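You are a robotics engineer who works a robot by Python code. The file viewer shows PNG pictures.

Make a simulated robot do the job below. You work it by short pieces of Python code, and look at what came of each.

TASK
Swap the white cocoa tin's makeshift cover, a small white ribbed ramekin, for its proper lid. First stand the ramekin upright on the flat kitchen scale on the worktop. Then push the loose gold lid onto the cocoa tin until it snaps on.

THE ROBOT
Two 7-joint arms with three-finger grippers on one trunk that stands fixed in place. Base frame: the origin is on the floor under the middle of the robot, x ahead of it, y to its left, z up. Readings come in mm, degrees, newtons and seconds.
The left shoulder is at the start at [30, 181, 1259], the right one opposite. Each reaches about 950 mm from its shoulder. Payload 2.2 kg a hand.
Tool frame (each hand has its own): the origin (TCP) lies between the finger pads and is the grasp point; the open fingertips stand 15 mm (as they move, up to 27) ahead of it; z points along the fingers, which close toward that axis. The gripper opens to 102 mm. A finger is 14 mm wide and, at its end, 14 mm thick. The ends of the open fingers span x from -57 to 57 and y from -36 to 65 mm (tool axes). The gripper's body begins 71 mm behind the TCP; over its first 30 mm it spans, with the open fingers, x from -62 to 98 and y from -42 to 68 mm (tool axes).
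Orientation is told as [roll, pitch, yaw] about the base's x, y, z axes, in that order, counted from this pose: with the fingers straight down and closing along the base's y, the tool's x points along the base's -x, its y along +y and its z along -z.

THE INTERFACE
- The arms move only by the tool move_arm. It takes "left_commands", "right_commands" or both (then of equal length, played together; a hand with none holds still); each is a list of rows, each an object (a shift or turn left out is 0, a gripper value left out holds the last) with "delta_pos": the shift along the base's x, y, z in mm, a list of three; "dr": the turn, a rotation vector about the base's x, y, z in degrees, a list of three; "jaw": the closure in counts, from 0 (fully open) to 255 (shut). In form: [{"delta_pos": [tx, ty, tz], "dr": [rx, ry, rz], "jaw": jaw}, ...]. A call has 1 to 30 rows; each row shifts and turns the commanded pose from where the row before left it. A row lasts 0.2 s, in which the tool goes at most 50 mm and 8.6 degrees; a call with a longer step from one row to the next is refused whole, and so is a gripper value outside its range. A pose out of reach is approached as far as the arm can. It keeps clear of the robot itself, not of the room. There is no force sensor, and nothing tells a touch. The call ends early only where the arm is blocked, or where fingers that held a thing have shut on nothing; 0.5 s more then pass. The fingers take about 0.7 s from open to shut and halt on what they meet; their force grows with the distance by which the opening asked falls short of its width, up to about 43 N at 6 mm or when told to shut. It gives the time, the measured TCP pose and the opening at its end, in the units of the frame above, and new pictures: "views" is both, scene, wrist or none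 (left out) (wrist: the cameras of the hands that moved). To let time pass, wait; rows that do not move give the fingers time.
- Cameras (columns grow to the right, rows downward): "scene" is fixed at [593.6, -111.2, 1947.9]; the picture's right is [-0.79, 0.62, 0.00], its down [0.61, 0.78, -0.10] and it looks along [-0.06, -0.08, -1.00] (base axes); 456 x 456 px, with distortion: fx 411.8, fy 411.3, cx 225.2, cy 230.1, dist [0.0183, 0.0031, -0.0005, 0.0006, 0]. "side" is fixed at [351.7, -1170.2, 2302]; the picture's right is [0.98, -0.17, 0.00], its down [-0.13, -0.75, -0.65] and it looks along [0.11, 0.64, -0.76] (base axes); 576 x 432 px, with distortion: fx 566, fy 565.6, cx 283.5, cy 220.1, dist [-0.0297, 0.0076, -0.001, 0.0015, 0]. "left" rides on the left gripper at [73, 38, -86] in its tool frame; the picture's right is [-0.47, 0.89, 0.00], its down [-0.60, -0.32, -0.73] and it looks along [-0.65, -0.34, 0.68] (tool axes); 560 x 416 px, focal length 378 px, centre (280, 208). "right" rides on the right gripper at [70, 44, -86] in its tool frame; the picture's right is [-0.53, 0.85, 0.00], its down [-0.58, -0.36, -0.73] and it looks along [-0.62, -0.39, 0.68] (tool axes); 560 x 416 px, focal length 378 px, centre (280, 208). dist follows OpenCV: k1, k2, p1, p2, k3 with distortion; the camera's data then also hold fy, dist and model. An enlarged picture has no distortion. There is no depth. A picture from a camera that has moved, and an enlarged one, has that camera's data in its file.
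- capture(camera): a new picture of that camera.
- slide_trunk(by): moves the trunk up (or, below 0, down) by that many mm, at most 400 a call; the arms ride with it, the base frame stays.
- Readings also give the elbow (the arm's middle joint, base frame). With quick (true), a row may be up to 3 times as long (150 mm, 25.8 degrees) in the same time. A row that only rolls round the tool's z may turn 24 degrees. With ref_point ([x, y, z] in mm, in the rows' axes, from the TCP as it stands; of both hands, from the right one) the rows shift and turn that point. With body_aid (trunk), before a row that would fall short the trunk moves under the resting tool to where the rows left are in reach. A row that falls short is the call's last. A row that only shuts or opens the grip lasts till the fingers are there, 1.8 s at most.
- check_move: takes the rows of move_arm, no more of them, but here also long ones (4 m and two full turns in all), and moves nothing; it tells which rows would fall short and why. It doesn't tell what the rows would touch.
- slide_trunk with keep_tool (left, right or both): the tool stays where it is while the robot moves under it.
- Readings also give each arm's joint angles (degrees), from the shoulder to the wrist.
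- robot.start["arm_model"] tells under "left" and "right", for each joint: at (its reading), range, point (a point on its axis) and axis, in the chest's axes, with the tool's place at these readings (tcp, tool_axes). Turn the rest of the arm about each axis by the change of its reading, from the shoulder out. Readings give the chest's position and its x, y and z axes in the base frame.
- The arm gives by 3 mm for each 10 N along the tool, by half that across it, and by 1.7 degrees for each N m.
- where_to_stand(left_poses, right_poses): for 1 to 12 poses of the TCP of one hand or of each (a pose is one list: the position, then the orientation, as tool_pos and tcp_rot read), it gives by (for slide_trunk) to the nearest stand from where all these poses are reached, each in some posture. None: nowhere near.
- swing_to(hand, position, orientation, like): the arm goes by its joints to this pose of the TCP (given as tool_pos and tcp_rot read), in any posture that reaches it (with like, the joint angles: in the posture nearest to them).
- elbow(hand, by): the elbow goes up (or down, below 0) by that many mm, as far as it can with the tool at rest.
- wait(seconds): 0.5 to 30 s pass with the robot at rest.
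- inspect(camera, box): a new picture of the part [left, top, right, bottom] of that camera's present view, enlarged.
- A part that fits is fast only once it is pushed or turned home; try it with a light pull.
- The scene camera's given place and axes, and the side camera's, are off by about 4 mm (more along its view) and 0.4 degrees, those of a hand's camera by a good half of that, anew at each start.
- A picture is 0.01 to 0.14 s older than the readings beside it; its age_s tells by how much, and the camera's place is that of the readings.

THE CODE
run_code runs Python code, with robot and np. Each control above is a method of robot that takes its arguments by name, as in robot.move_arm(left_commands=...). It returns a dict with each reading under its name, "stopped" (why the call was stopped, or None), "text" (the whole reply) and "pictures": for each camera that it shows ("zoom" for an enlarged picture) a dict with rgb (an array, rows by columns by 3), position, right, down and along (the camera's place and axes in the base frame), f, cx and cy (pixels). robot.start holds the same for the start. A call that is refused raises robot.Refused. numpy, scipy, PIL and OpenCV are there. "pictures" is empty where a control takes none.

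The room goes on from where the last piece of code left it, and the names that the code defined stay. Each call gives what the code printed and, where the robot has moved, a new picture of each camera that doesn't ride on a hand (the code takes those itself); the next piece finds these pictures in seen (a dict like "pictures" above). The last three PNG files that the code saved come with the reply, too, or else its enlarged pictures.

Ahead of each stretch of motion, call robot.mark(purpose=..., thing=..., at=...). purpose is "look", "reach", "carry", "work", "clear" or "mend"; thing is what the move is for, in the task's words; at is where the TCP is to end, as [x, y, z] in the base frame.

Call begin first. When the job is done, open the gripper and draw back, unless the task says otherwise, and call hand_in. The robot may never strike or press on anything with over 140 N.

Request:
begin()

```text
The code runs in /workdir/runs/start0.
time: 0.0
left_tool_pos: [570.5, 0.3, 1299.5]
left_tcp_rot: [0.1, 0.1, 0.0]
left_width: 100.1
left_joint angles: [-25.9, 37.7, -0.1, 71.9, -18.3, 80.0, 30.6]
left_elbow: [261.3, 170.5, 1554.3]
right_tool_pos: [398.2, -481.7, 1194.0]
right_tcp_rot: [0.0, 0.1, 0.0]
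right_width: 99.7
right_joint angles: [31.4, 1.3, 15.3, 96.0, -20.1, 58.2, -22.1]
right_elbow: [109.2, -349.2, 1576.1]
trunk travel left (down, up): [-343.0, 197.0]
chest position: [3.7, -1.8, 1257.8]
chest axes: [[1.0, -0.0002, -0.0029], [0.0002, 1.0, 0.0015], [0.0029, -0.0015, 1.0]]
at 0 s; pictures: scene, side
```

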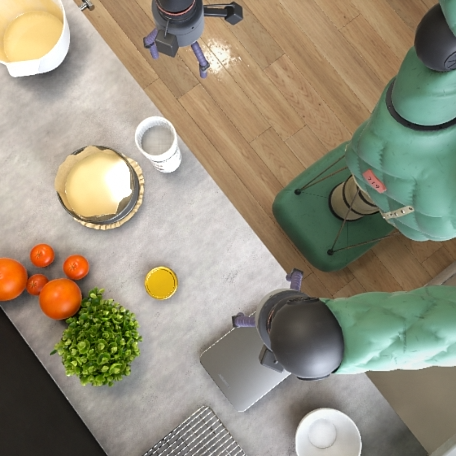

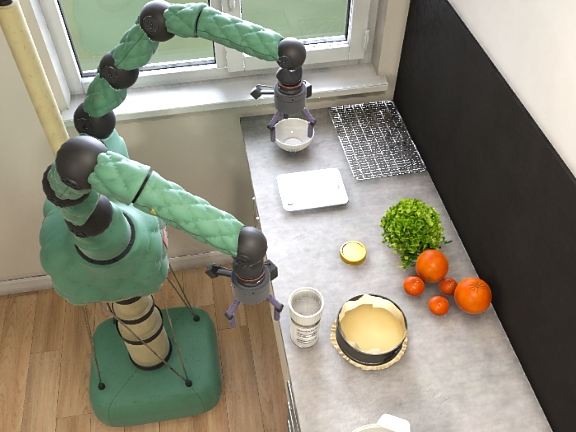

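```python
print(robot.start.keys())
print(robot.start['arm_model'])
from PIL import Image
def sv(p,n): Image.fromarray(p['rgb']).save(n)
Z={}
for n,c,b in [('s_tin','scene',[120,105,196,181]),('d_tin','side',[270,280,345,355]),('d_lid','side',[320,220,390,290])]:
    r=robot.inspect(camera=c,box=b); p=r['pictures']['zoom']; Z[n]=p; sv(p,n+'.png')
    print(r['text']); print({k:v for k,v in p.items() if k!='rgb'},p['rgb'].shape)
```

```text
dict_keys(['stopped', 'text', 'time', 'left_tool_pos', 'left_tcp_rot', 'left_width', 'left_joint angles', 'left_elbow', 'right_tool_pos', 'right_tcp_rot', 'right_width', 'right_joint angles', 'right_elbow', 'trunk travel left (down, up)', 'chest position', 'chest axes', 'pictures', 'arm_model'])
{'left': {'at': [-25.94, 37.73, -0.11, 71.87, -18.27, 80.0, 30.61], 'range': [[-129.0, 129.0], [-84.0, 118.0], [-26.0, 95.0], [2.0, 147.0], [-164.0, 164.0], [-115.0, 115.0], [-172.0, 172.0]], 'point': [[26.9, 125.4, -156.1], [26.4, 183.1, 1.2], [129.0, 187.0, 157.7], [258.4, 170.8, 297.2], [363.5, 122.4, 314.2], [562.9, 4.4, 274.5], [563.2, 4.3, 204.5]], 'axis': [[-0.0027, 0.3443, 0.9389], [0.4383, 0.8443, -0.3083], [0.4383, 0.8443, -0.3083], [0.4383, 0.8443, -0.3083], [-0.8482, 0.502, 0.1688], [0.5094, 0.8605, 0.0007], [-0.0046, 0.0019, 1.0]], 'slides': [False, False, False, False, False, False, False], 'tcp': [563.9, 4.0, 46.0], 'tool_axes': [[-1.0, 0.0003, -0.0046], [0.0003, 1.0, -0.0019], [0.0046, -0.0019, -1.0]]}, 'right': {'at': [31.39, 1.31, 15.25, 96.0, -20.09, 58.21, -22.12], 'range': [[-129.0, 129.0], [-84.0, 118.0], [-26.0, 95.0], [2.0, 147.0], [-164.0, 164.0], [-115.0, 115.0], [-172.0, 172.0]], 'point': [[26.8, -122.2, -155.7], [26.4, -179.4, 1.7], [29.5, -245.4, 176.8], [105.8, -346.9, 319.6], [205.5, -401.6, 292.2], [391.1, -477.0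, 169.4], [391.5, -477.2, 99.4]], 'axis': [[0.0027, 0.3415, -0.9399], [0.52, 0.8023, 0.293], [0.52, 0.8023, 0.293], [0.52, 0.8023, 0.293], [0.7899, -0.3211, -0.5225], [0.3766, 0.9264, 0.0001], [0.0048, -0.0018, -1.0]], 'slides': [False, False, False, False, False, False, False], 'tcp': [392.2, -477.4, -59.1], 'tool_axes': [[-1.0, 0.0001, -0.0048], [0.0001, 1.0, -0.0018], [0.0048, -0.0018, -1.0]]}}
6.01 times; it has an f, cx and cy of its own
{'position': array([ 593.6, -111.2, 1947.9]), 'right': array([-0.7884,  0.6151,  0.    ]), 'down': array([ 0.6122,  0.7848, -0.0966]), 'along': array([-0.0594, -0.0761, -0.9953]), 'f': 2473.0, 'cx': 631.0, 'cy': 750.5, 'age_s': 0.124} (456, 456, 3)
5.78 times; it has an f, cx and cy of its own
{'position': array([  351.7, -1170.2,  2302. ]), 'right': array([ 0.985 , -0.1724,  0.    ]), 'down': array([-0.1314, -0.7504, -0.6477]), 'along': array([ 0.1117,  0.638 , -0.7619]), 'f': 3271.7, 'cx': 149.0, 'cy': -347.0, 'age_s': 0.096} (435, 576, 3)
6.20 times; it has an f, cx and cy of its own
{'position': array([  351.7, -1170.2,  2302. ]), 'right': array([ 0.985 , -0.1724,  0.    ]), 'down': array([-0.1314, -0.7504, -0.6477]), 'along': array([ 0.1117,  0.638 , -0.7619]), 'f': 3510.3, 'cx': -155.8, 'cy': 0.4, 'age_s': 0.096} (435, 576, 3)
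at 0 s; pictures: s_tin.png, d_tin.png, d_lid.png
```

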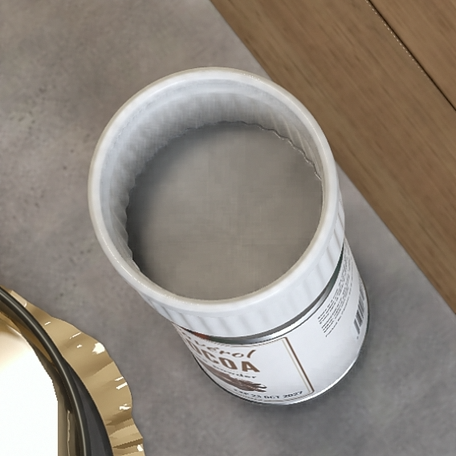

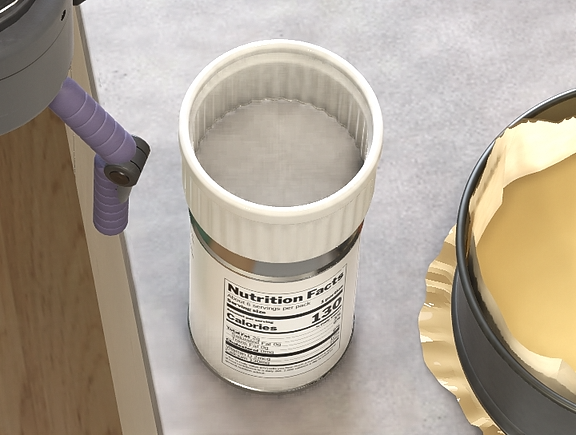

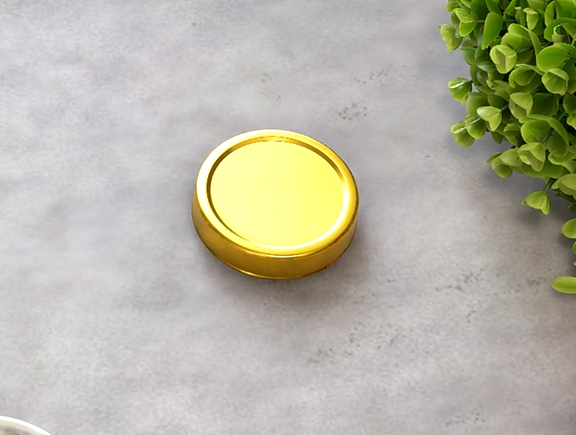

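```python
for n,c,b in [('s_lid','scene',[123,245,199,321]),('s_scale','scene',[185,305,305,425]),('d_scale','side',[265,152,365,227])]:
    r=robot.inspect(camera=c,box=b); p=r['pictures']['zoom']; Z[n]=p; sv(p,n+'.png')
    print(r['text']); print({k:v for k,v in p.items() if k!='rgb'},p['rgb'].shape)
```

```text
6.00 times; it has an f, cx and cy of its own
{'position': array([ 593.6, -111.2, 1947.9]), 'right': array([-0.7884,  0.6151,  0.    ]), 'down': array([ 0.6122,  0.7848, -0.0966]), 'along': array([-0.0594, -0.0761, -0.9953]), 'f': 2470.3, 'cx': 613.0, 'cy': -89.8, 'age_s': 0.124} (456, 456, 3)
3.80 times; it has an f, cx and cy of its own
{'position': array([ 593.6, -111.2, 1947.9]), 'right': array([-0.7884,  0.6151,  0.    ]), 'down': array([ 0.6122,  0.7848, -0.0966]), 'along': array([-0.0594, -0.0761, -0.9953]), 'f': 1566.5, 'cx': 152.8, 'cy': -284.3, 'age_s': 0.124} (456, 456, 3)
5.76 times; it has an f, cx and cy of its own
{'position': array([  351.7, -1170.2,  2302. ]), 'right': array([ 0.985 , -0.1724,  0.    ]), 'down': array([-0.1314, -0.7504, -0.6477]), 'along': array([ 0.1117,  0.638 , -0.7619]), 'f': 3261.0, 'cx': 106.5, 'cy': 394.0, 'age_s': 0.096} (435, 576, 3)
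at 0 s; pictures: s_lid.png, s_scale.png, d_scale.png
```

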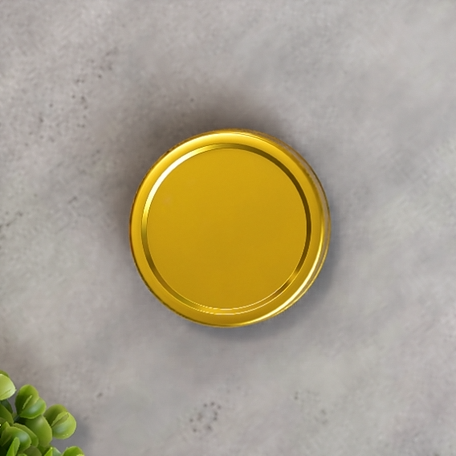

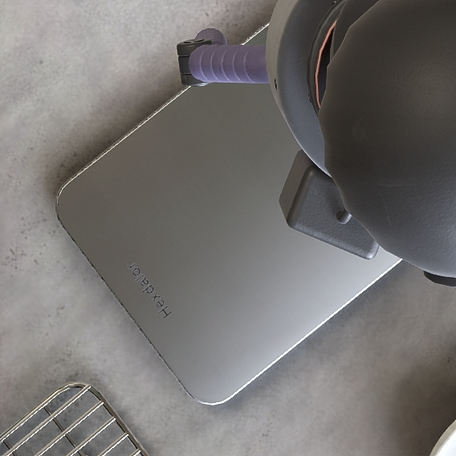

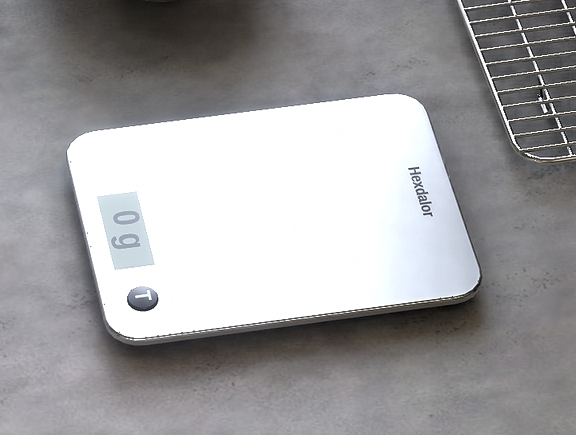

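```python
for c in ['left','right']:
    r=robot.capture(camera=c); p=r['pictures'][c]; Z[c+'0']=p; sv(p,c+'0.png')
    print({k:v for k,v in p.items() if k!='rgb'},p['rgb'].shape)
```

```text
{'position': array([ 497.7,   38.3, 1383.5]), 'right': array([4.637e-01, 8.859e-01, 3.000e-04]), 'down': array([ 0.6049, -0.3169,  0.7305]), 'along': array([ 0.6473, -0.3386, -0.6829]), 'f': 378.0, 'cx': 280.0, 'cy': 208.0, 'age_s': 0.117} (416, 560, 3)
{'position': array([ 329.1, -437. , 1280.7]), 'right': array([5.347e-01, 8.451e-01, 6.000e-04]), 'down': array([ 0.5783, -0.3664,  0.729 ]), 'along': array([ 0.6162, -0.3894, -0.6846]), 'f': 378.0, 'cx': 280.0, 'cy': 208.0, 'age_s': 0.098} (416, 560, 3)
at 0 s; pictures: left0.png, right0.png
```

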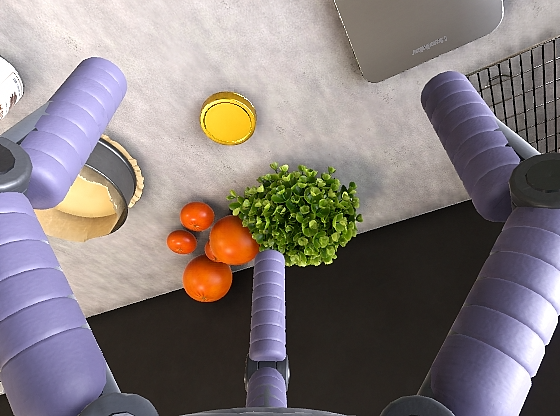

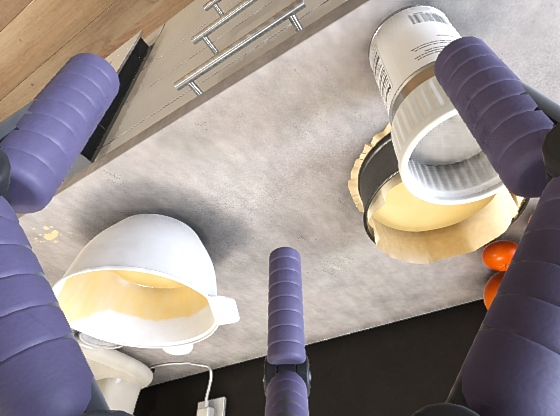

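```python
def ray(p,u,v):
    d=p['along']+p['right']*(u-p['cx'])/p['f']+p['down']*(v-p['cy'])/p['f']; return np.array(p['position'],float),d/np.linalg.norm(d)
def proj(p,X):
    X=np.asarray(X,float)-p['position']; z=X@p['along']; return np.stack([p['cx']+p['f']*(X@p['right'])/z,p['cy']+p['f']*(X@p['down'])/z],-1)
def tri(obs):
    A=np.zeros((3,3));b=np.zeros(3);R=[ray(*o) for o in obs]
    for o,d in R:
        M=np.eye(3)-np.outer(d,d);A+=M;b+=M@o
    X=np.linalg.solve(A,b);return X.round(1),[round(float(np.linalg.norm(np.cross(X-o,d))),1) for o,d in R]
def onz(p,u,v,z):
    o,d=ray(p,u,v);return o+d*(z-o[2])/d[2]
print('ram rim',tri([(Z['s_tin'],213,187),(Z['d_tin'],281,128)]))
print('lid top',tri([(Z['s_lid'],227,228),(Z['d_lid'],276,193),(Z['left0'],228,122)]))
print('scale corner',tri([(Z['s_scale'],57,203),(Z['d_scale'],477,286)]),tri([(Z['s_scale'],211,403),(Z['d_scale'],412,97)]))
print('text',tri([(Z['s_scale'],150,290),(Z['d_scale'],421,192),(Z['left0'],429,46)]))
for n,c,b in [('r_tin','right',[345,0,555,215]),('l_lid','left',[188,85,268,155])]:
    r=robot.inspect(camera=c,box=b); p=r['pictures']['zoom']; Z[n]=p; sv(p,n+'.png')
    print(r['text']); print({k:v for k,v in p.items() if k!='rgb'},p['rgb'].shape)
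```

```text
ram rim (array([ 537.5, -428.9, 1087.5]), [2.0, 2.0])
lid top (array([ 740.2, -177.6,  922.8]), [6.3, 2.7, 4.7])
scale corner (array([771.6,  17.5, 934.9]), [0.9, 0.9]) (array([770.6, 173. , 934.2]), [1.3, 1.3])
text (array([759.6, 101.6, 926.7]), [4.3, 1.4, 3.8])
1.93 times; it has an f, cx and cy of its own
{'position': array([ 329.1, -437. , 1280.7]), 'right': array([5.347e-01, 8.451e-01, 6.000e-04]), 'down': array([ 0.5783, -0.3664,  0.729 ]), 'along': array([ 0.6162, -0.3894, -0.6846]), 'f': 731.3, 'cx': 18.2, 'cy': 402.5, 'age_s': 0.098} (416, 560, 3)
5.94 times; it has an f, cx and cy of its own
{'position': array([ 497.7,   38.3, 1383.5]), 'right': array([4.637e-01, 8.859e-01, 3.000e-04]), 'down': array([ 0.6049, -0.3169,  0.7305]), 'along': array([ 0.6473, -0.3386, -0.6829]), 'f': 2246.3, 'cx': 589.0, 'cy': 731.0, 'age_s': 0.117} (416, 560, 3)
at 0 s; pictures: r_tin.png, l_lid.png
```

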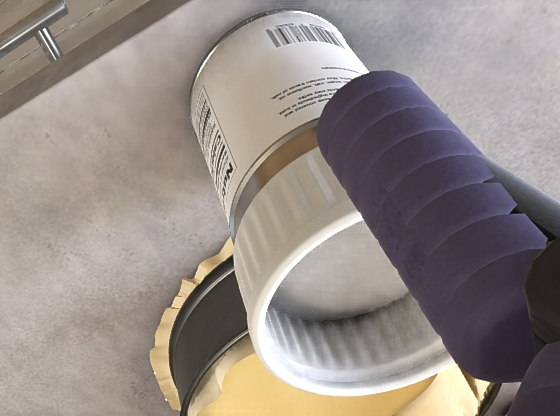

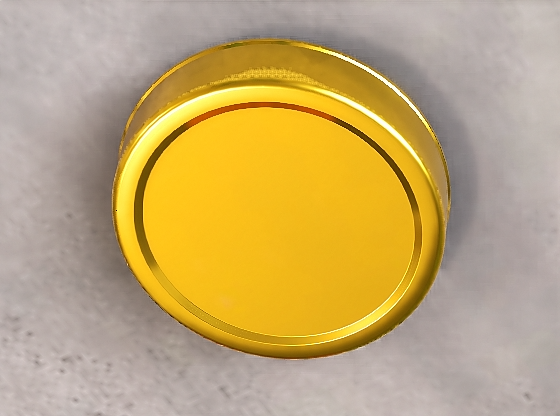

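```python
import cv2
from scipy.optimize import least_squares
from scipy.ndimage import map_coordinates, gaussian_filter
from scipy.spatial.transform import Rotation as Rot
def circ(c,r,n=120,a0=0,a1=360):
    a=np.radians(np.linspace(a0,a1,n)); return np.array(c,float)+r*np.stack([np.cos(a),np.sin(a),0*a],1)
def overlay(p,curves,name,s=2,pts=None):
    im=cv2.resize(p['rgb'],None,fx=s,fy=s,interpolation=cv2.INTER_CUBIC).copy()
    cols=[(255,0,0),(0,200,0),(0,0,255),(255,0,255),(0,220,220),(255,128,0)]
    for i,C in enumerate(curves):
        for u,v in proj(p,C): cv2.circle(im,(int(round((u+.5)*s-.5)),int(round((v+.5)*s-.5))),1,cols[i%6],-1)
    if pts is not None:
        for u,v in pts: cv2.circle(im,(int(round((u+.5)*s-.5)),int(round((v+.5)*s-.5))),2,(0,255,0),-1)
    Image.fromarray(im).save(name)
def fitz(p,pts,z):
    P=np.array([onz(p,u,v,z) for u,v in pts])[:,:2]
    A=np.c_[2*P,np.ones(len(P))];s=np.linalg.lstsq(A,(P**2).sum(1),rcond=None)[0]
    r=np.sqrt(s[2]+s[0]**2+s[1]**2);return s[:2].round(1),round(float(r),1),round(float(np.std(np.linalg.norm(P-s[:2],axis=1))),2)
PT={}
PT['s_tin','rim']=[(88,188),(213,67),(337,190),(215,309),(125,102),(301,103),(126,274),(301,274)]
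PT['d_tin','rim']=[(179,128),(281,39),(383,128),(281,218),(210,65),(353,65)]
PT['r_tin','rim']=[(247,320),(262,361),(300,387),(350,396),(400,389),(440,370),(262,273),(300,240),(350,216)]
for k in PT:
    for z in [1075,1085,1095]: print(k,z,fitz(Z[k[0]],PT[k],z))
PT['s_lid','groove']=[(141,229),(227,143),(313,229),(227,314)]
PT['d_lid','groove']=[(206,192),(276,137),(345,194),(276,250)]
PT['l_lid','groove']=[(133,212),(270,102),(422,235),(290,345),(180,128),(380,315)]
for k in PT:
  if k[1]=='groove':
    for z in [915,925,935]: print(k,z,fitz(Z[k[0]],PT[k],z))
for n in ['s_tin','d_tin','r_tin']: overlay(Z[n],[],n+'.png')
```

```text
('s_tin', 'rim') 1075 (array([ 534.9, -433. ]), 45.1, 0.36)
('s_tin', 'rim') 1085 (array([ 535.6, -429.3]), 44.6, 0.35)
('s_tin', 'rim') 1095 (array([ 536.2, -425.6]), 44.1, 0.35)
('d_tin', 'rim') 1075 (array([ 541.9, -421.2]), 45.2, 0.59)
('d_tin', 'rim') 1085 (array([ 540.4, -427.3]), 44.9, 0.59)
('d_tin', 'rim') 1095 (array([ 538.8, -433.4]), 44.5, 0.58)
('r_tin', 'rim') 1075 (array([ 541.8, -416.3]), 46.8, 1.42)
('r_tin', 'rim') 1085 (array([ 531.5, -417.3]), 44.5, 1.35)
('r_tin', 'rim') 1095 (array([ 521.1, -418.3]), 42.2, 1.29)
('s_lid', 'groove') 915 (array([ 739.8, -184.2]), 35.4, 0.24)
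('s_lid', 'groove') 925 (array([ 738.3, -183.4]), 35.1, 0.24)
('s_lid', 'groove') 935 (array([ 736.9, -182.7]), 34.8, 0.23)
('d_lid', 'groove') 915 (array([ 744. , -168.8]), 34.8, 0.41)
('d_lid', 'groove') 925 (array([ 741.1, -176. ]), 34.6, 0.41)
('d_lid', 'groove') 935 (array([ 738.3, -183.2]), 34.3, 0.41)
('l_lid', 'groove') 915 (array([ 745.7, -177.9]), 35.2, 0.22)
('l_lid', 'groove') 925 (array([ 740.4, -173.2]), 34.5, 0.22)
('l_lid', 'groove') 935 (array([ 735.1, -168.6]), 33.7, 0.21)
at 0 s; pictures: s_tin.png, d_tin.png, r_tin.png
```

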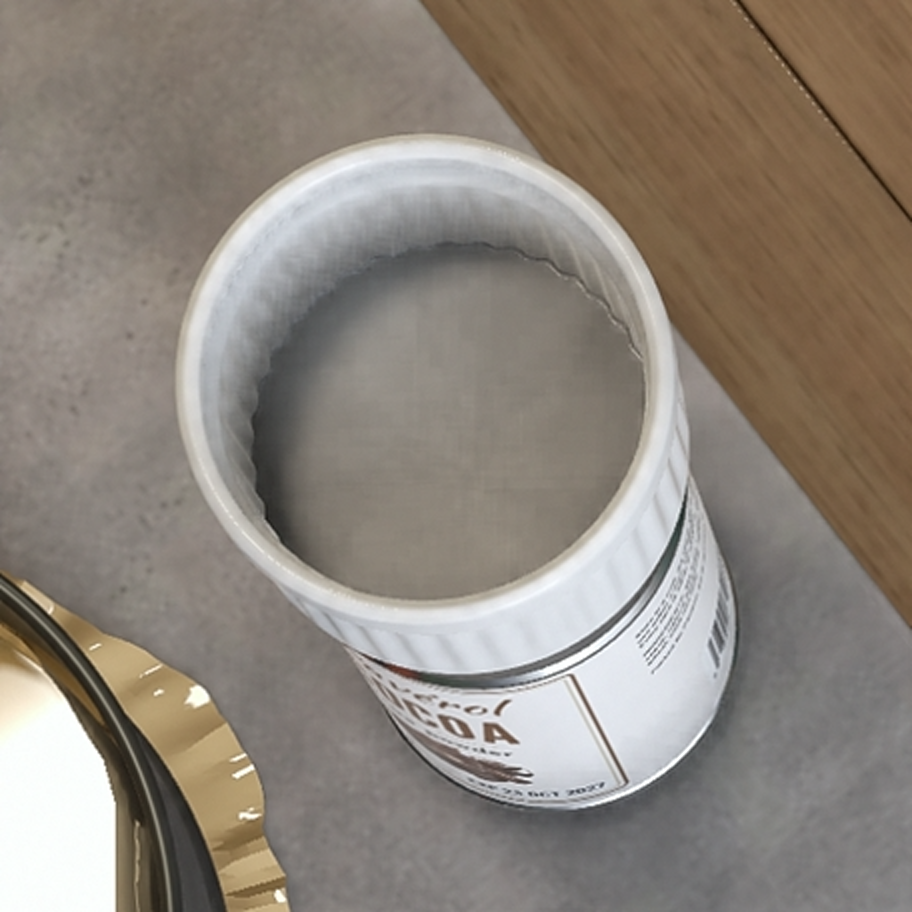

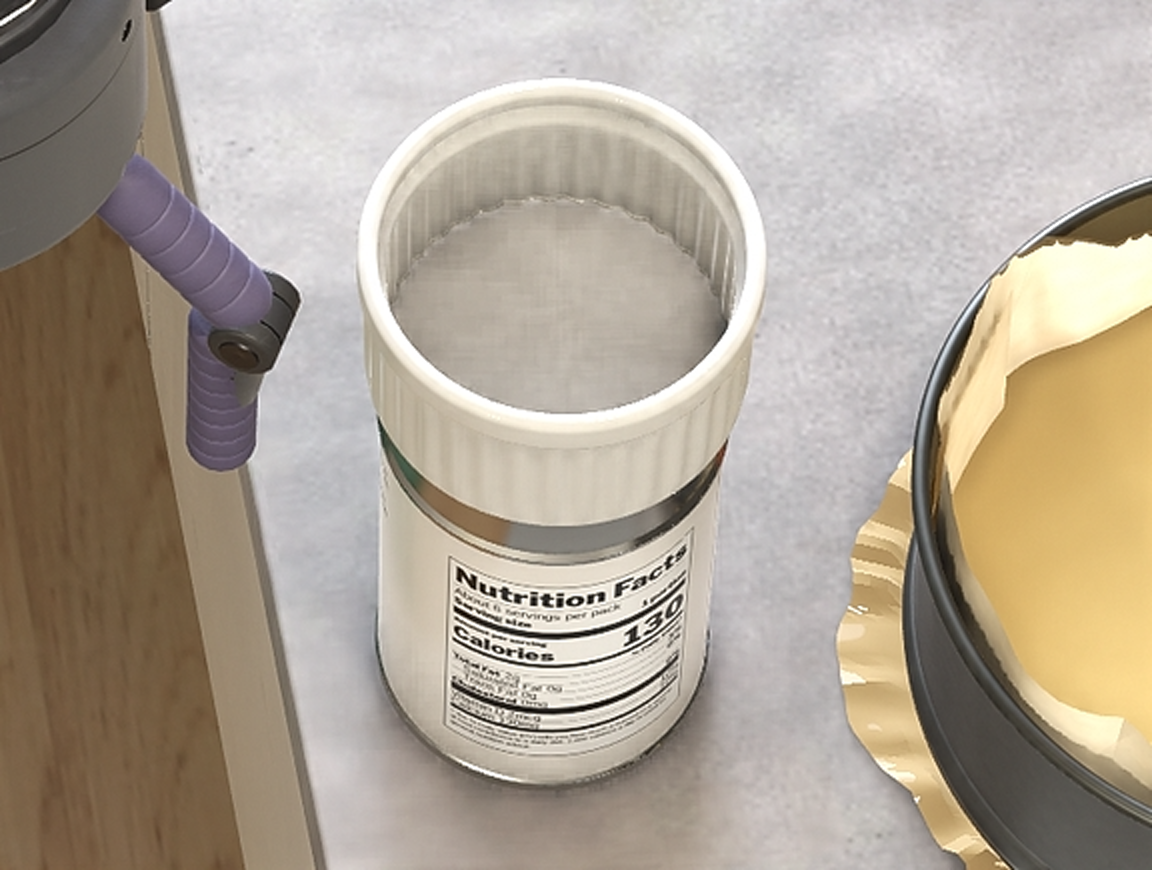

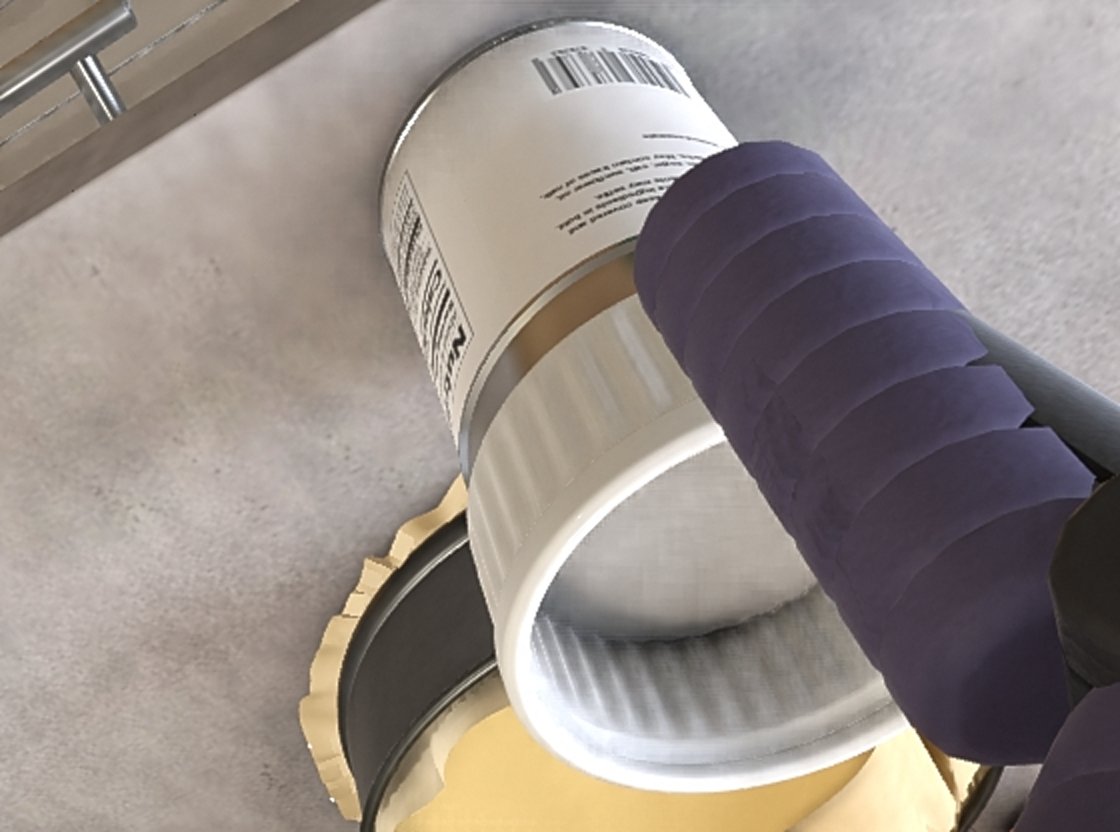

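```python
for n,c,b in [('s_rh','scene',[135,0,225,90]),('d_rh','side',[205,255,305,330]),('d_lh','side',[245,80,345,155])]:
    r=robot.inspect(camera=c,box=b); p=r['pictures']['zoom']; Z[n]=p
def Rtool(rot): return Rot.from_euler('xyz',rot,degrees=True).as_matrix()@np.diag([-1,1,-1.])
def tips(pos,rot,w,z=8):
    R=Rtool(rot); return np.array([np.array(pos)+R@np.array([(w/2+7)*np.cos(a),(w/2+7)*np.sin(a),z]) for a in np.radians([90,-30,210])])
S=robot.start
def fing(h,S): return [np.concatenate([circ(t,7,24) for t in tips(S[h+'_tool_pos'],S[h+'_tcp_rot'],S[h+'_width'],z)]) for z in (15,-15)]
overlay(Z['s_rh'],fing('right',S),'a.png');overlay(Z['d_rh'],fing('right',S),'b.png');overlay(Z['right0'],fing('right',S),'c.png')
for yaw in [0,30,-30]:
  print(robot.where_to_stand(right_poses=[[535,-420,1075,0,0,yaw],[535,-420,1160,0,0,yaw],[680,95,960,0,0,yaw],[680,95,1060,0,0,yaw],[740,-175,925,0,0,yaw],[740,-175,1000,0,0,yaw]])['text'])
```

```text
by: None
by: None
by: None
at 0 s; pictures: scene, side, a.png, b.png, c.png
```

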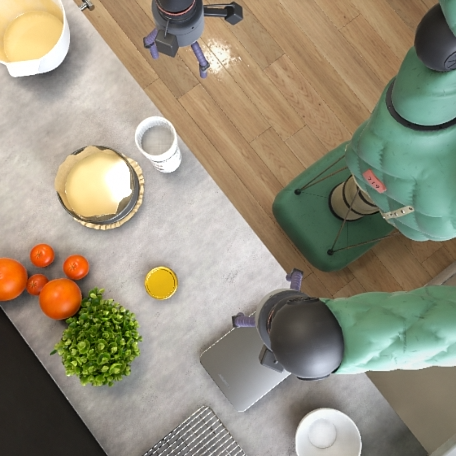

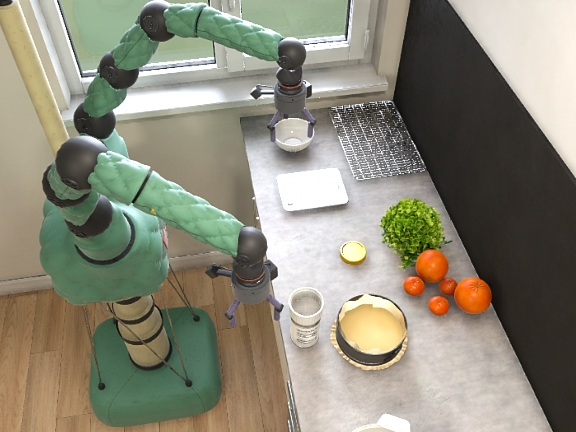

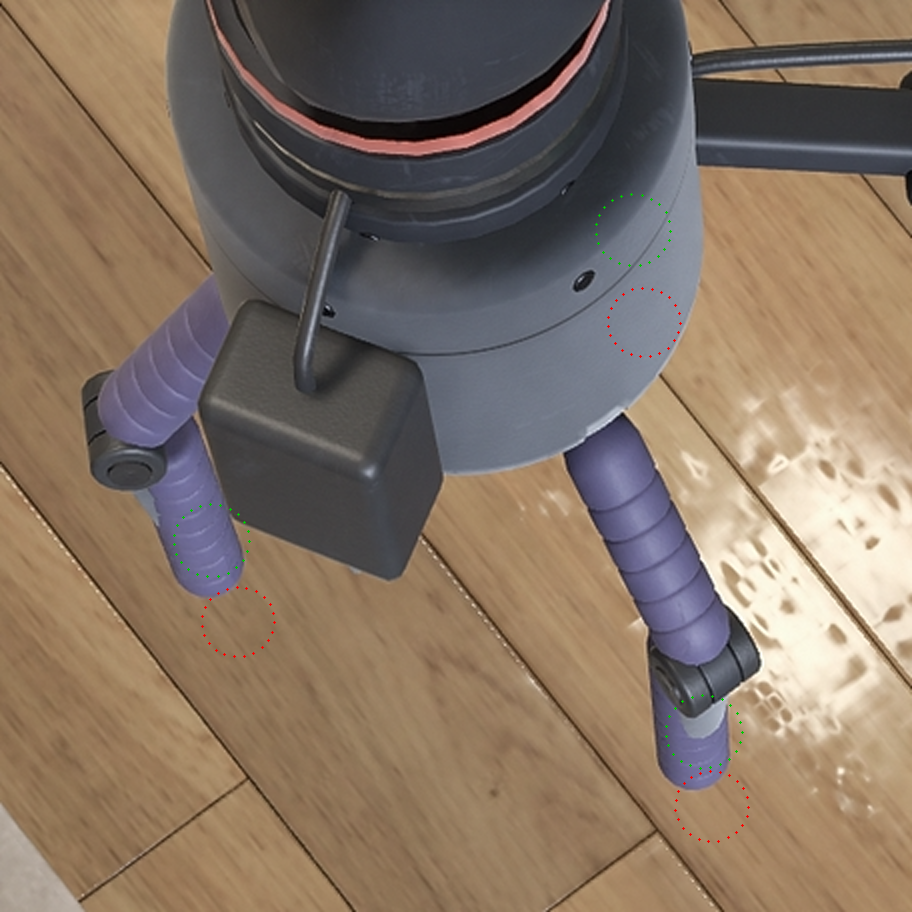

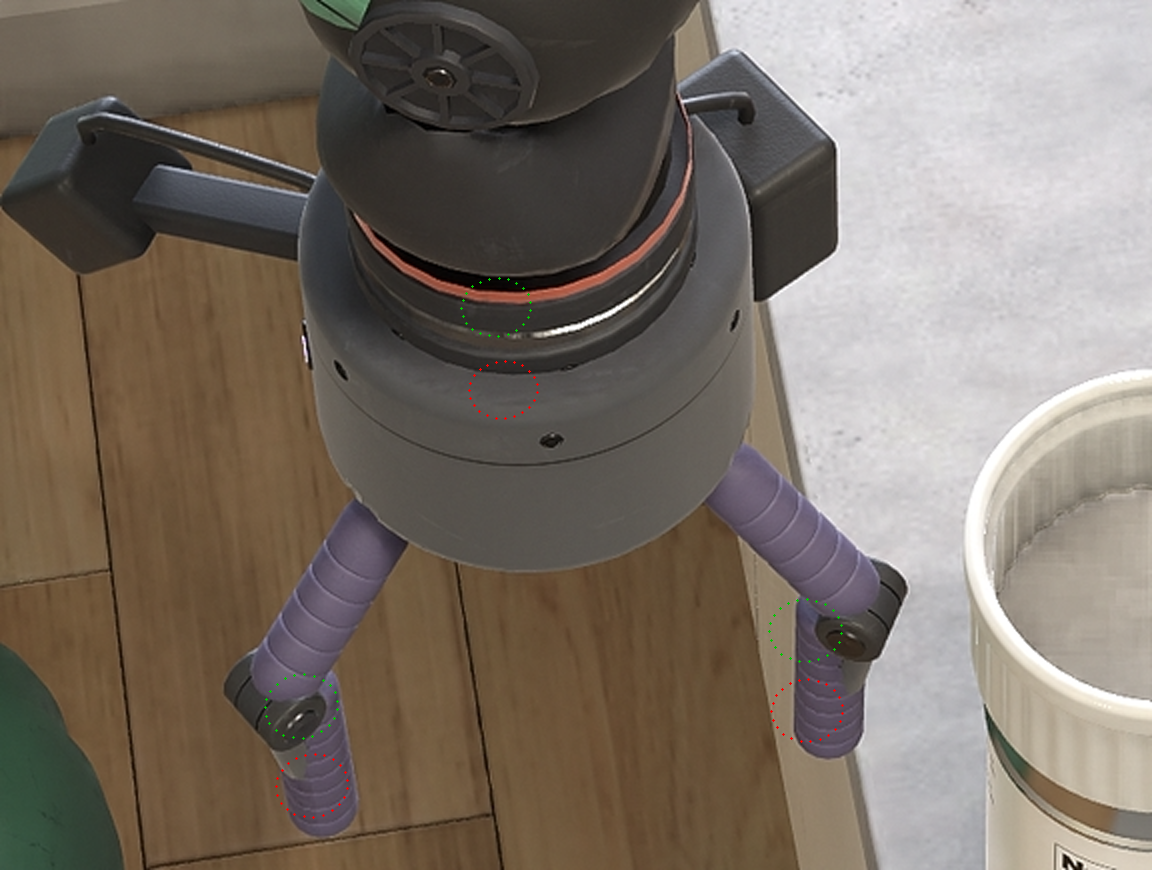

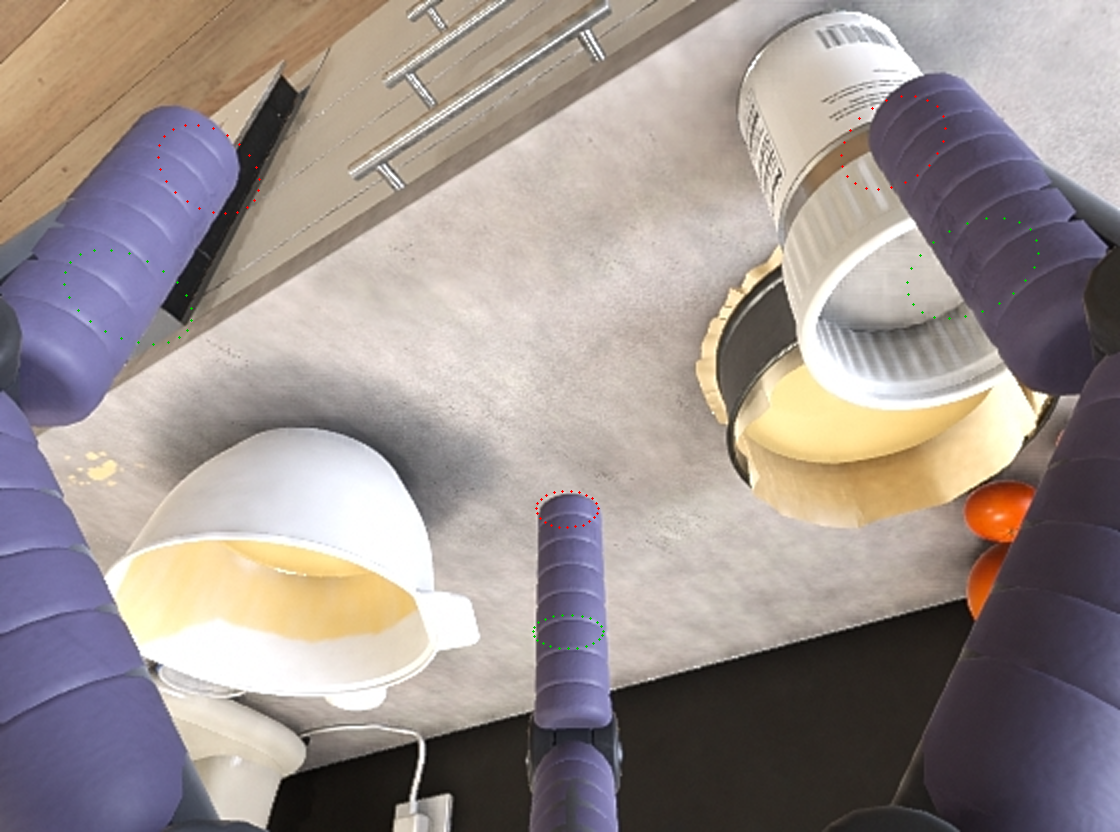

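```python
for h in ['right','left']:
  for P in [[535,-420,1075],[535,-420,1160],[680,95,960],[670,80,960],[660,70,960],[650,60,960],[740,-175,925],[730,-175,925],[720,-175,925]]:
    print(h,P,[robot.where_to_stand(**{h+'_poses':[P+[0,pt,yaw]]})['by'] for pt,yaw in [(0,0),(0,40),(-5,0),(-10,0),(-20,0),(-40,0)]])
```

```text
right [535, -420, 1075] [0.0, 0.0, 0.0, 0.0, 0.0, 0.0]
right [535, -420, 1160] [0.0, 0.0, 0.0, 0.0, 0.0, 0.0]
right [680, 95, 960] [None, None, None, None, 100.0, -100.0]
right [670, 80, 960] [None, None, None, 100.0, 100.0, 0.0]
right [660, 70, 960] [None, None, 100.0, 100.0, 100.0, 0.0]
right [650, 60, 960] [100.0, 100.0, 100.0, 100.0, 100.0, 0.0]
right [740, -175, 925] [None, None, None, -100.0, -100.0, 0.0]
right [730, -175, 925] [None, None, -100.0, -100.0, -100.0, 0.0]
right [720, -175, 925] [None, None, -100.0, -100.0, -100.0, 0.0]
left [535, -420, 1075] [None, None, None, None, None, None]
left [535, -420, 1160] [None, None, None, None, None, None]
left [680, 95, 960] [0.0, 0.0, 0.0, 0.0, 0.0, 0.0]
left [670, 80, 960] [0.0, 0.0, 0.0, 0.0, 0.0, 0.0]
left [660, 70, 960] [0.0, 0.0, 0.0, 0.0, 0.0, 0.0]
left [650, 60, 960] [0.0, 0.0, 0.0, 0.0, 0.0, 0.0]
left [740, -175, 925] [None, None, None, None, None, -100.0]
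left [730, -175, 925] [None, None, None, None, None, -100.0]
left [720, -175, 925] [None, None, None, None, None, -100.0]
at 0 s; pictures: scene, side
```

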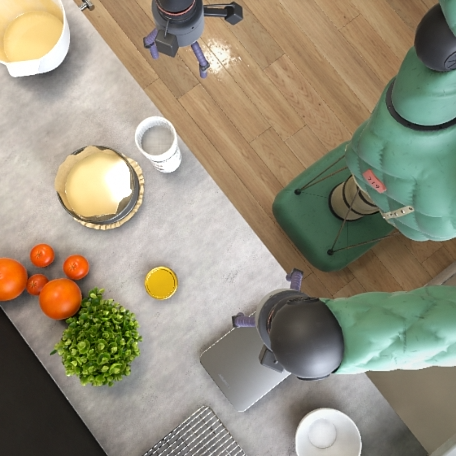

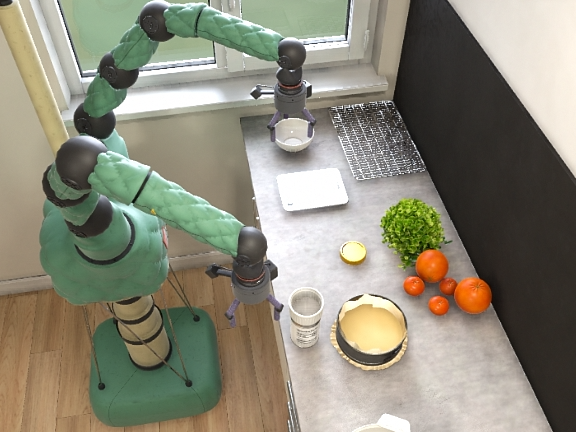

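```python
AM=robot.start['arm_model']
def fk(h,q,St=None,dz=0):
    St=St or S; m=AM[h]; Rm=np.eye(3); t=np.zeros(3); pts=[]
    for i in range(7):
        p=np.array(m['point'][i]); a=np.array(m['axis'][i]); a=a/np.linalg.norm(a); pts.append(Rm@p+t)
        Ri=Rot.from_rotvec(a*np.radians(q[i]-m['at'][i])).as_matrix()
        t=t+Rm@(p-Ri@p); Rm=Rm@Ri
    C=np.array(St['chest axes']).T; c=np.array(St['chest position'])+[0,0,dz]
    return C@(Rm@np.array(m['tcp'])+t)+c, C@Rm@np.array(m['tool_axes']).T, np.array(pts)@C.T+c
p,R,pts=fk('right',S['right_joint angles']);print(p,R.round(3),pts.round(0),np.linalg.norm(np.diff(pts,axis=0),axis=1),np.linalg.norm(pts[5]-pts[3]))
def row(p0,r0,p1,r1):
    return {'delta_pos':(np.array(p1)-p0).tolist(),'dr':Rot.from_matrix(Rtool(r1)@Rtool(r0).T).as_rotvec(degrees=True).tolist()}
def chk(W,h='right',St=None):
    St=St or S
    p0,r0=np.array(St[h+'_tool_pos']),St[h+'_tcp_rot'];rows=[]
    for w in W: rows.append(row(p0,r0,w[:3],w[3:]));p0,r0=np.array(w[:3],float),w[3:]
    return robot.check_move(**{h+'_commands':rows})
for W in [[[740,-175,1030,0,0,0]],[[740,-175,925,0,0,0]],[[740,-175,925,0,-10,0]],[[740,-175,925,0,-5,0]],[[680,-457,960,0,0,0]],[[680,95,960,0,0,0]]]:
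    print(W,chk(W)['text'])
for z in [925,932]:
  print([onz(Z['d_scale'],u,v,z).round(0) for u,v in [(63,136),(416,91),(487,289),(111,341),(142,298),(125,230),(148,230)]])
```

```text
[ 395.49129885 -479.12005631 1196.54435049] [[-1.     0.001  0.001]
 [ 0.001  1.    -0.   ]
 [-0.001 -0.    -1.   ]] [[  30. -124. 1102.]
 [  30. -181. 1259.]
 [  34. -247. 1434.]
 [ 110. -349. 1576.]
 [ 210. -404. 1549.]
 [ 395. -479. 1425.]
 [ 395. -479. 1355.]] [167.47244822 187.152199   191.09193408 116.97472545 234.9743468
  70.00180166] 347.6829396440886
[[740, -175, 1030, 0, 0, 0]] every row is in reach
[[740, -175, 925, 0, 0, 0]] every row is in reach
[[740, -175, 925, 0, -10, 0]] every row is in reach
[[740, -175, 925, 0, -5, 0]] every row is in reach
[[680, -457, 960, 0, 0, 0]] every row is in reach
[[680, 95, 960, 0, 0, 0]] right hand would fall short: row 1 (row 1: the arm would meet the other arm; short by 182.0 mm and 0.0 degrees; the last pose is in reach with the trunk moved by 50.0 mm; with body_aid the robot looks for a place from which the rows are in reach)
[array([563., 186., 925.]), array([778., 186., 925.]), array([781.,  23., 925.]), array([563.,  21., 925.]), array([586.,  50., 925.]), array([586., 104., 925.]), array([599., 101., 925.])]
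[array([562., 179., 932.]), array([776., 180., 932.]), array([779.,  17., 932.]), array([562.,  15., 932.]), array([585.,  44., 932.]), array([584.,  97., 932.]), array([597.,  95., 932.])]
at 0 s; pictures: scene, side
```

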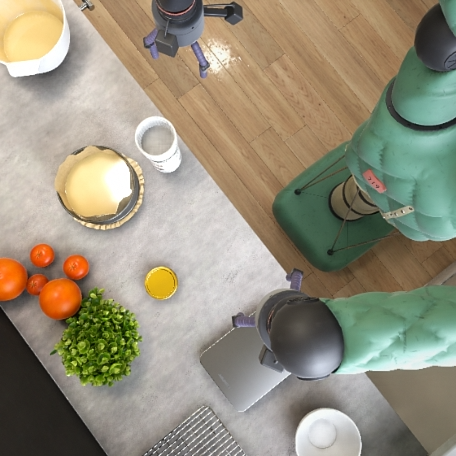

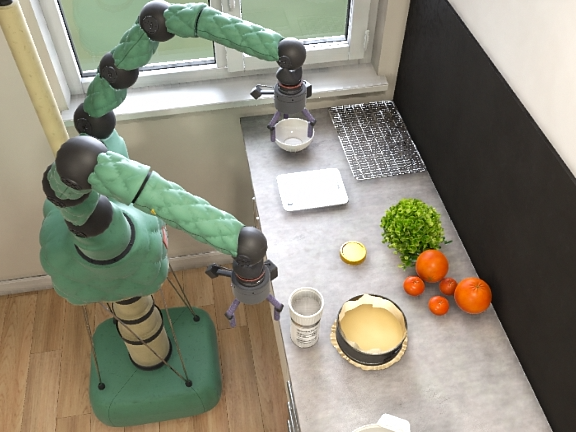

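```python
def chk2(WR,WL,St=None):
    St=St or S; out={}
    for h,W in [('right',WR),('left',WL)]:
        p0,r0=np.array(St[h+'_tool_pos']),St[h+'_tcp_rot'];rows=[]
        for w in W: rows.append(row(p0,r0,w[:3],w[3:]));p0,r0=np.array(w[:3],float),w[3:]
        out[h+'_commands']=rows
    n=max(map(len,out.values()))
    for v in out.values(): v+= [{'delta_pos':[0,0,0]}]*(n-len(v))
    return robot.check_move(**out)
L=[[450,330,1300,0,0,20]]
for tgt in [[675,95],[685,100],[695,100]]:
    print(tgt,chk2([[535,-420,1130,0,0,0],[535,-420,1075,0,0,0],[535,-420,1120,0,0,0],[640,40,1040,0,0,30],tgt+[1000,0,0,30],tgt+[960,0,0,30]],L)['text'])
for x in [740,745,750,755,760]:
    print(x,chk2([[535,-420,1130,0,0,0],[700,-175,1020,0,0,0],[x,-175,960,0,0,0],[x,-175,925,0,0,0]],L)['text'])
```

```text
[675, 95] every row is in reach
[685, 100] every row is in reach
[695, 100] every row is in reach
740 every row is in reach
745 every row is in reach
750 every row is in reach
755 right hand would fall short: row 4 (row 4: the arm is stretched; short by 24.0 mm and 0.0 degrees; the last pose is in reach with the trunk moved by -50.0 mm; with body_aid the robot looks for a place from which the rows are in reach)
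760 right hand would fall short: row 3, 4 (row 3: the arm is stretched; short by 9.0 mm and 0.0 degrees; no clear posture reaches the last pose from here; it does with the tool turned by [21.0, -21.0, 0.0] degrees about the base axes; with body_aid the robot looks for a place from which the rows are in reach)
at 0 s; pictures: scene, side
```

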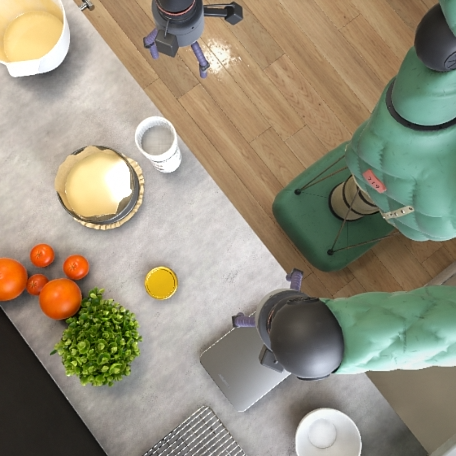

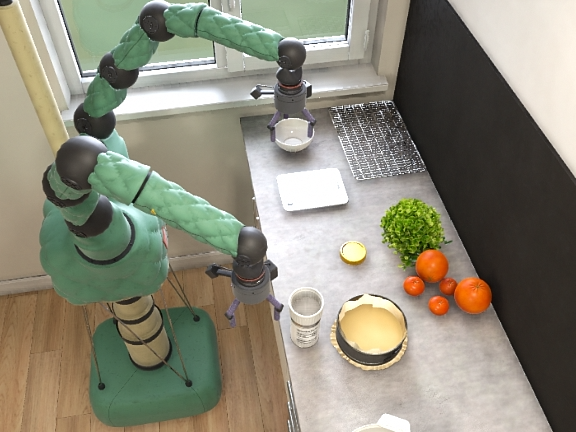

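```python
for n,c,b in [('r_fa','right',[0,35,200,185]),('r_fb','right',[360,20,560,170]),('r_fc','right',[190,235,390,385])]:
    r=robot.inspect(camera=c,box=b); p=r['pictures']['zoom']; Z[n]=p; overlay(p,[],n+'.png')
print(r.keys(), r['text'])
```

```text
dict_keys(['stopped', 'text', '2.77 times; it has an f, cx and cy of its own', 'pictures']) 2.77 times; it has an f, cx and cy of its own
at 0 s; pictures: r_fa.png, r_fb.png, r_fc.png
```

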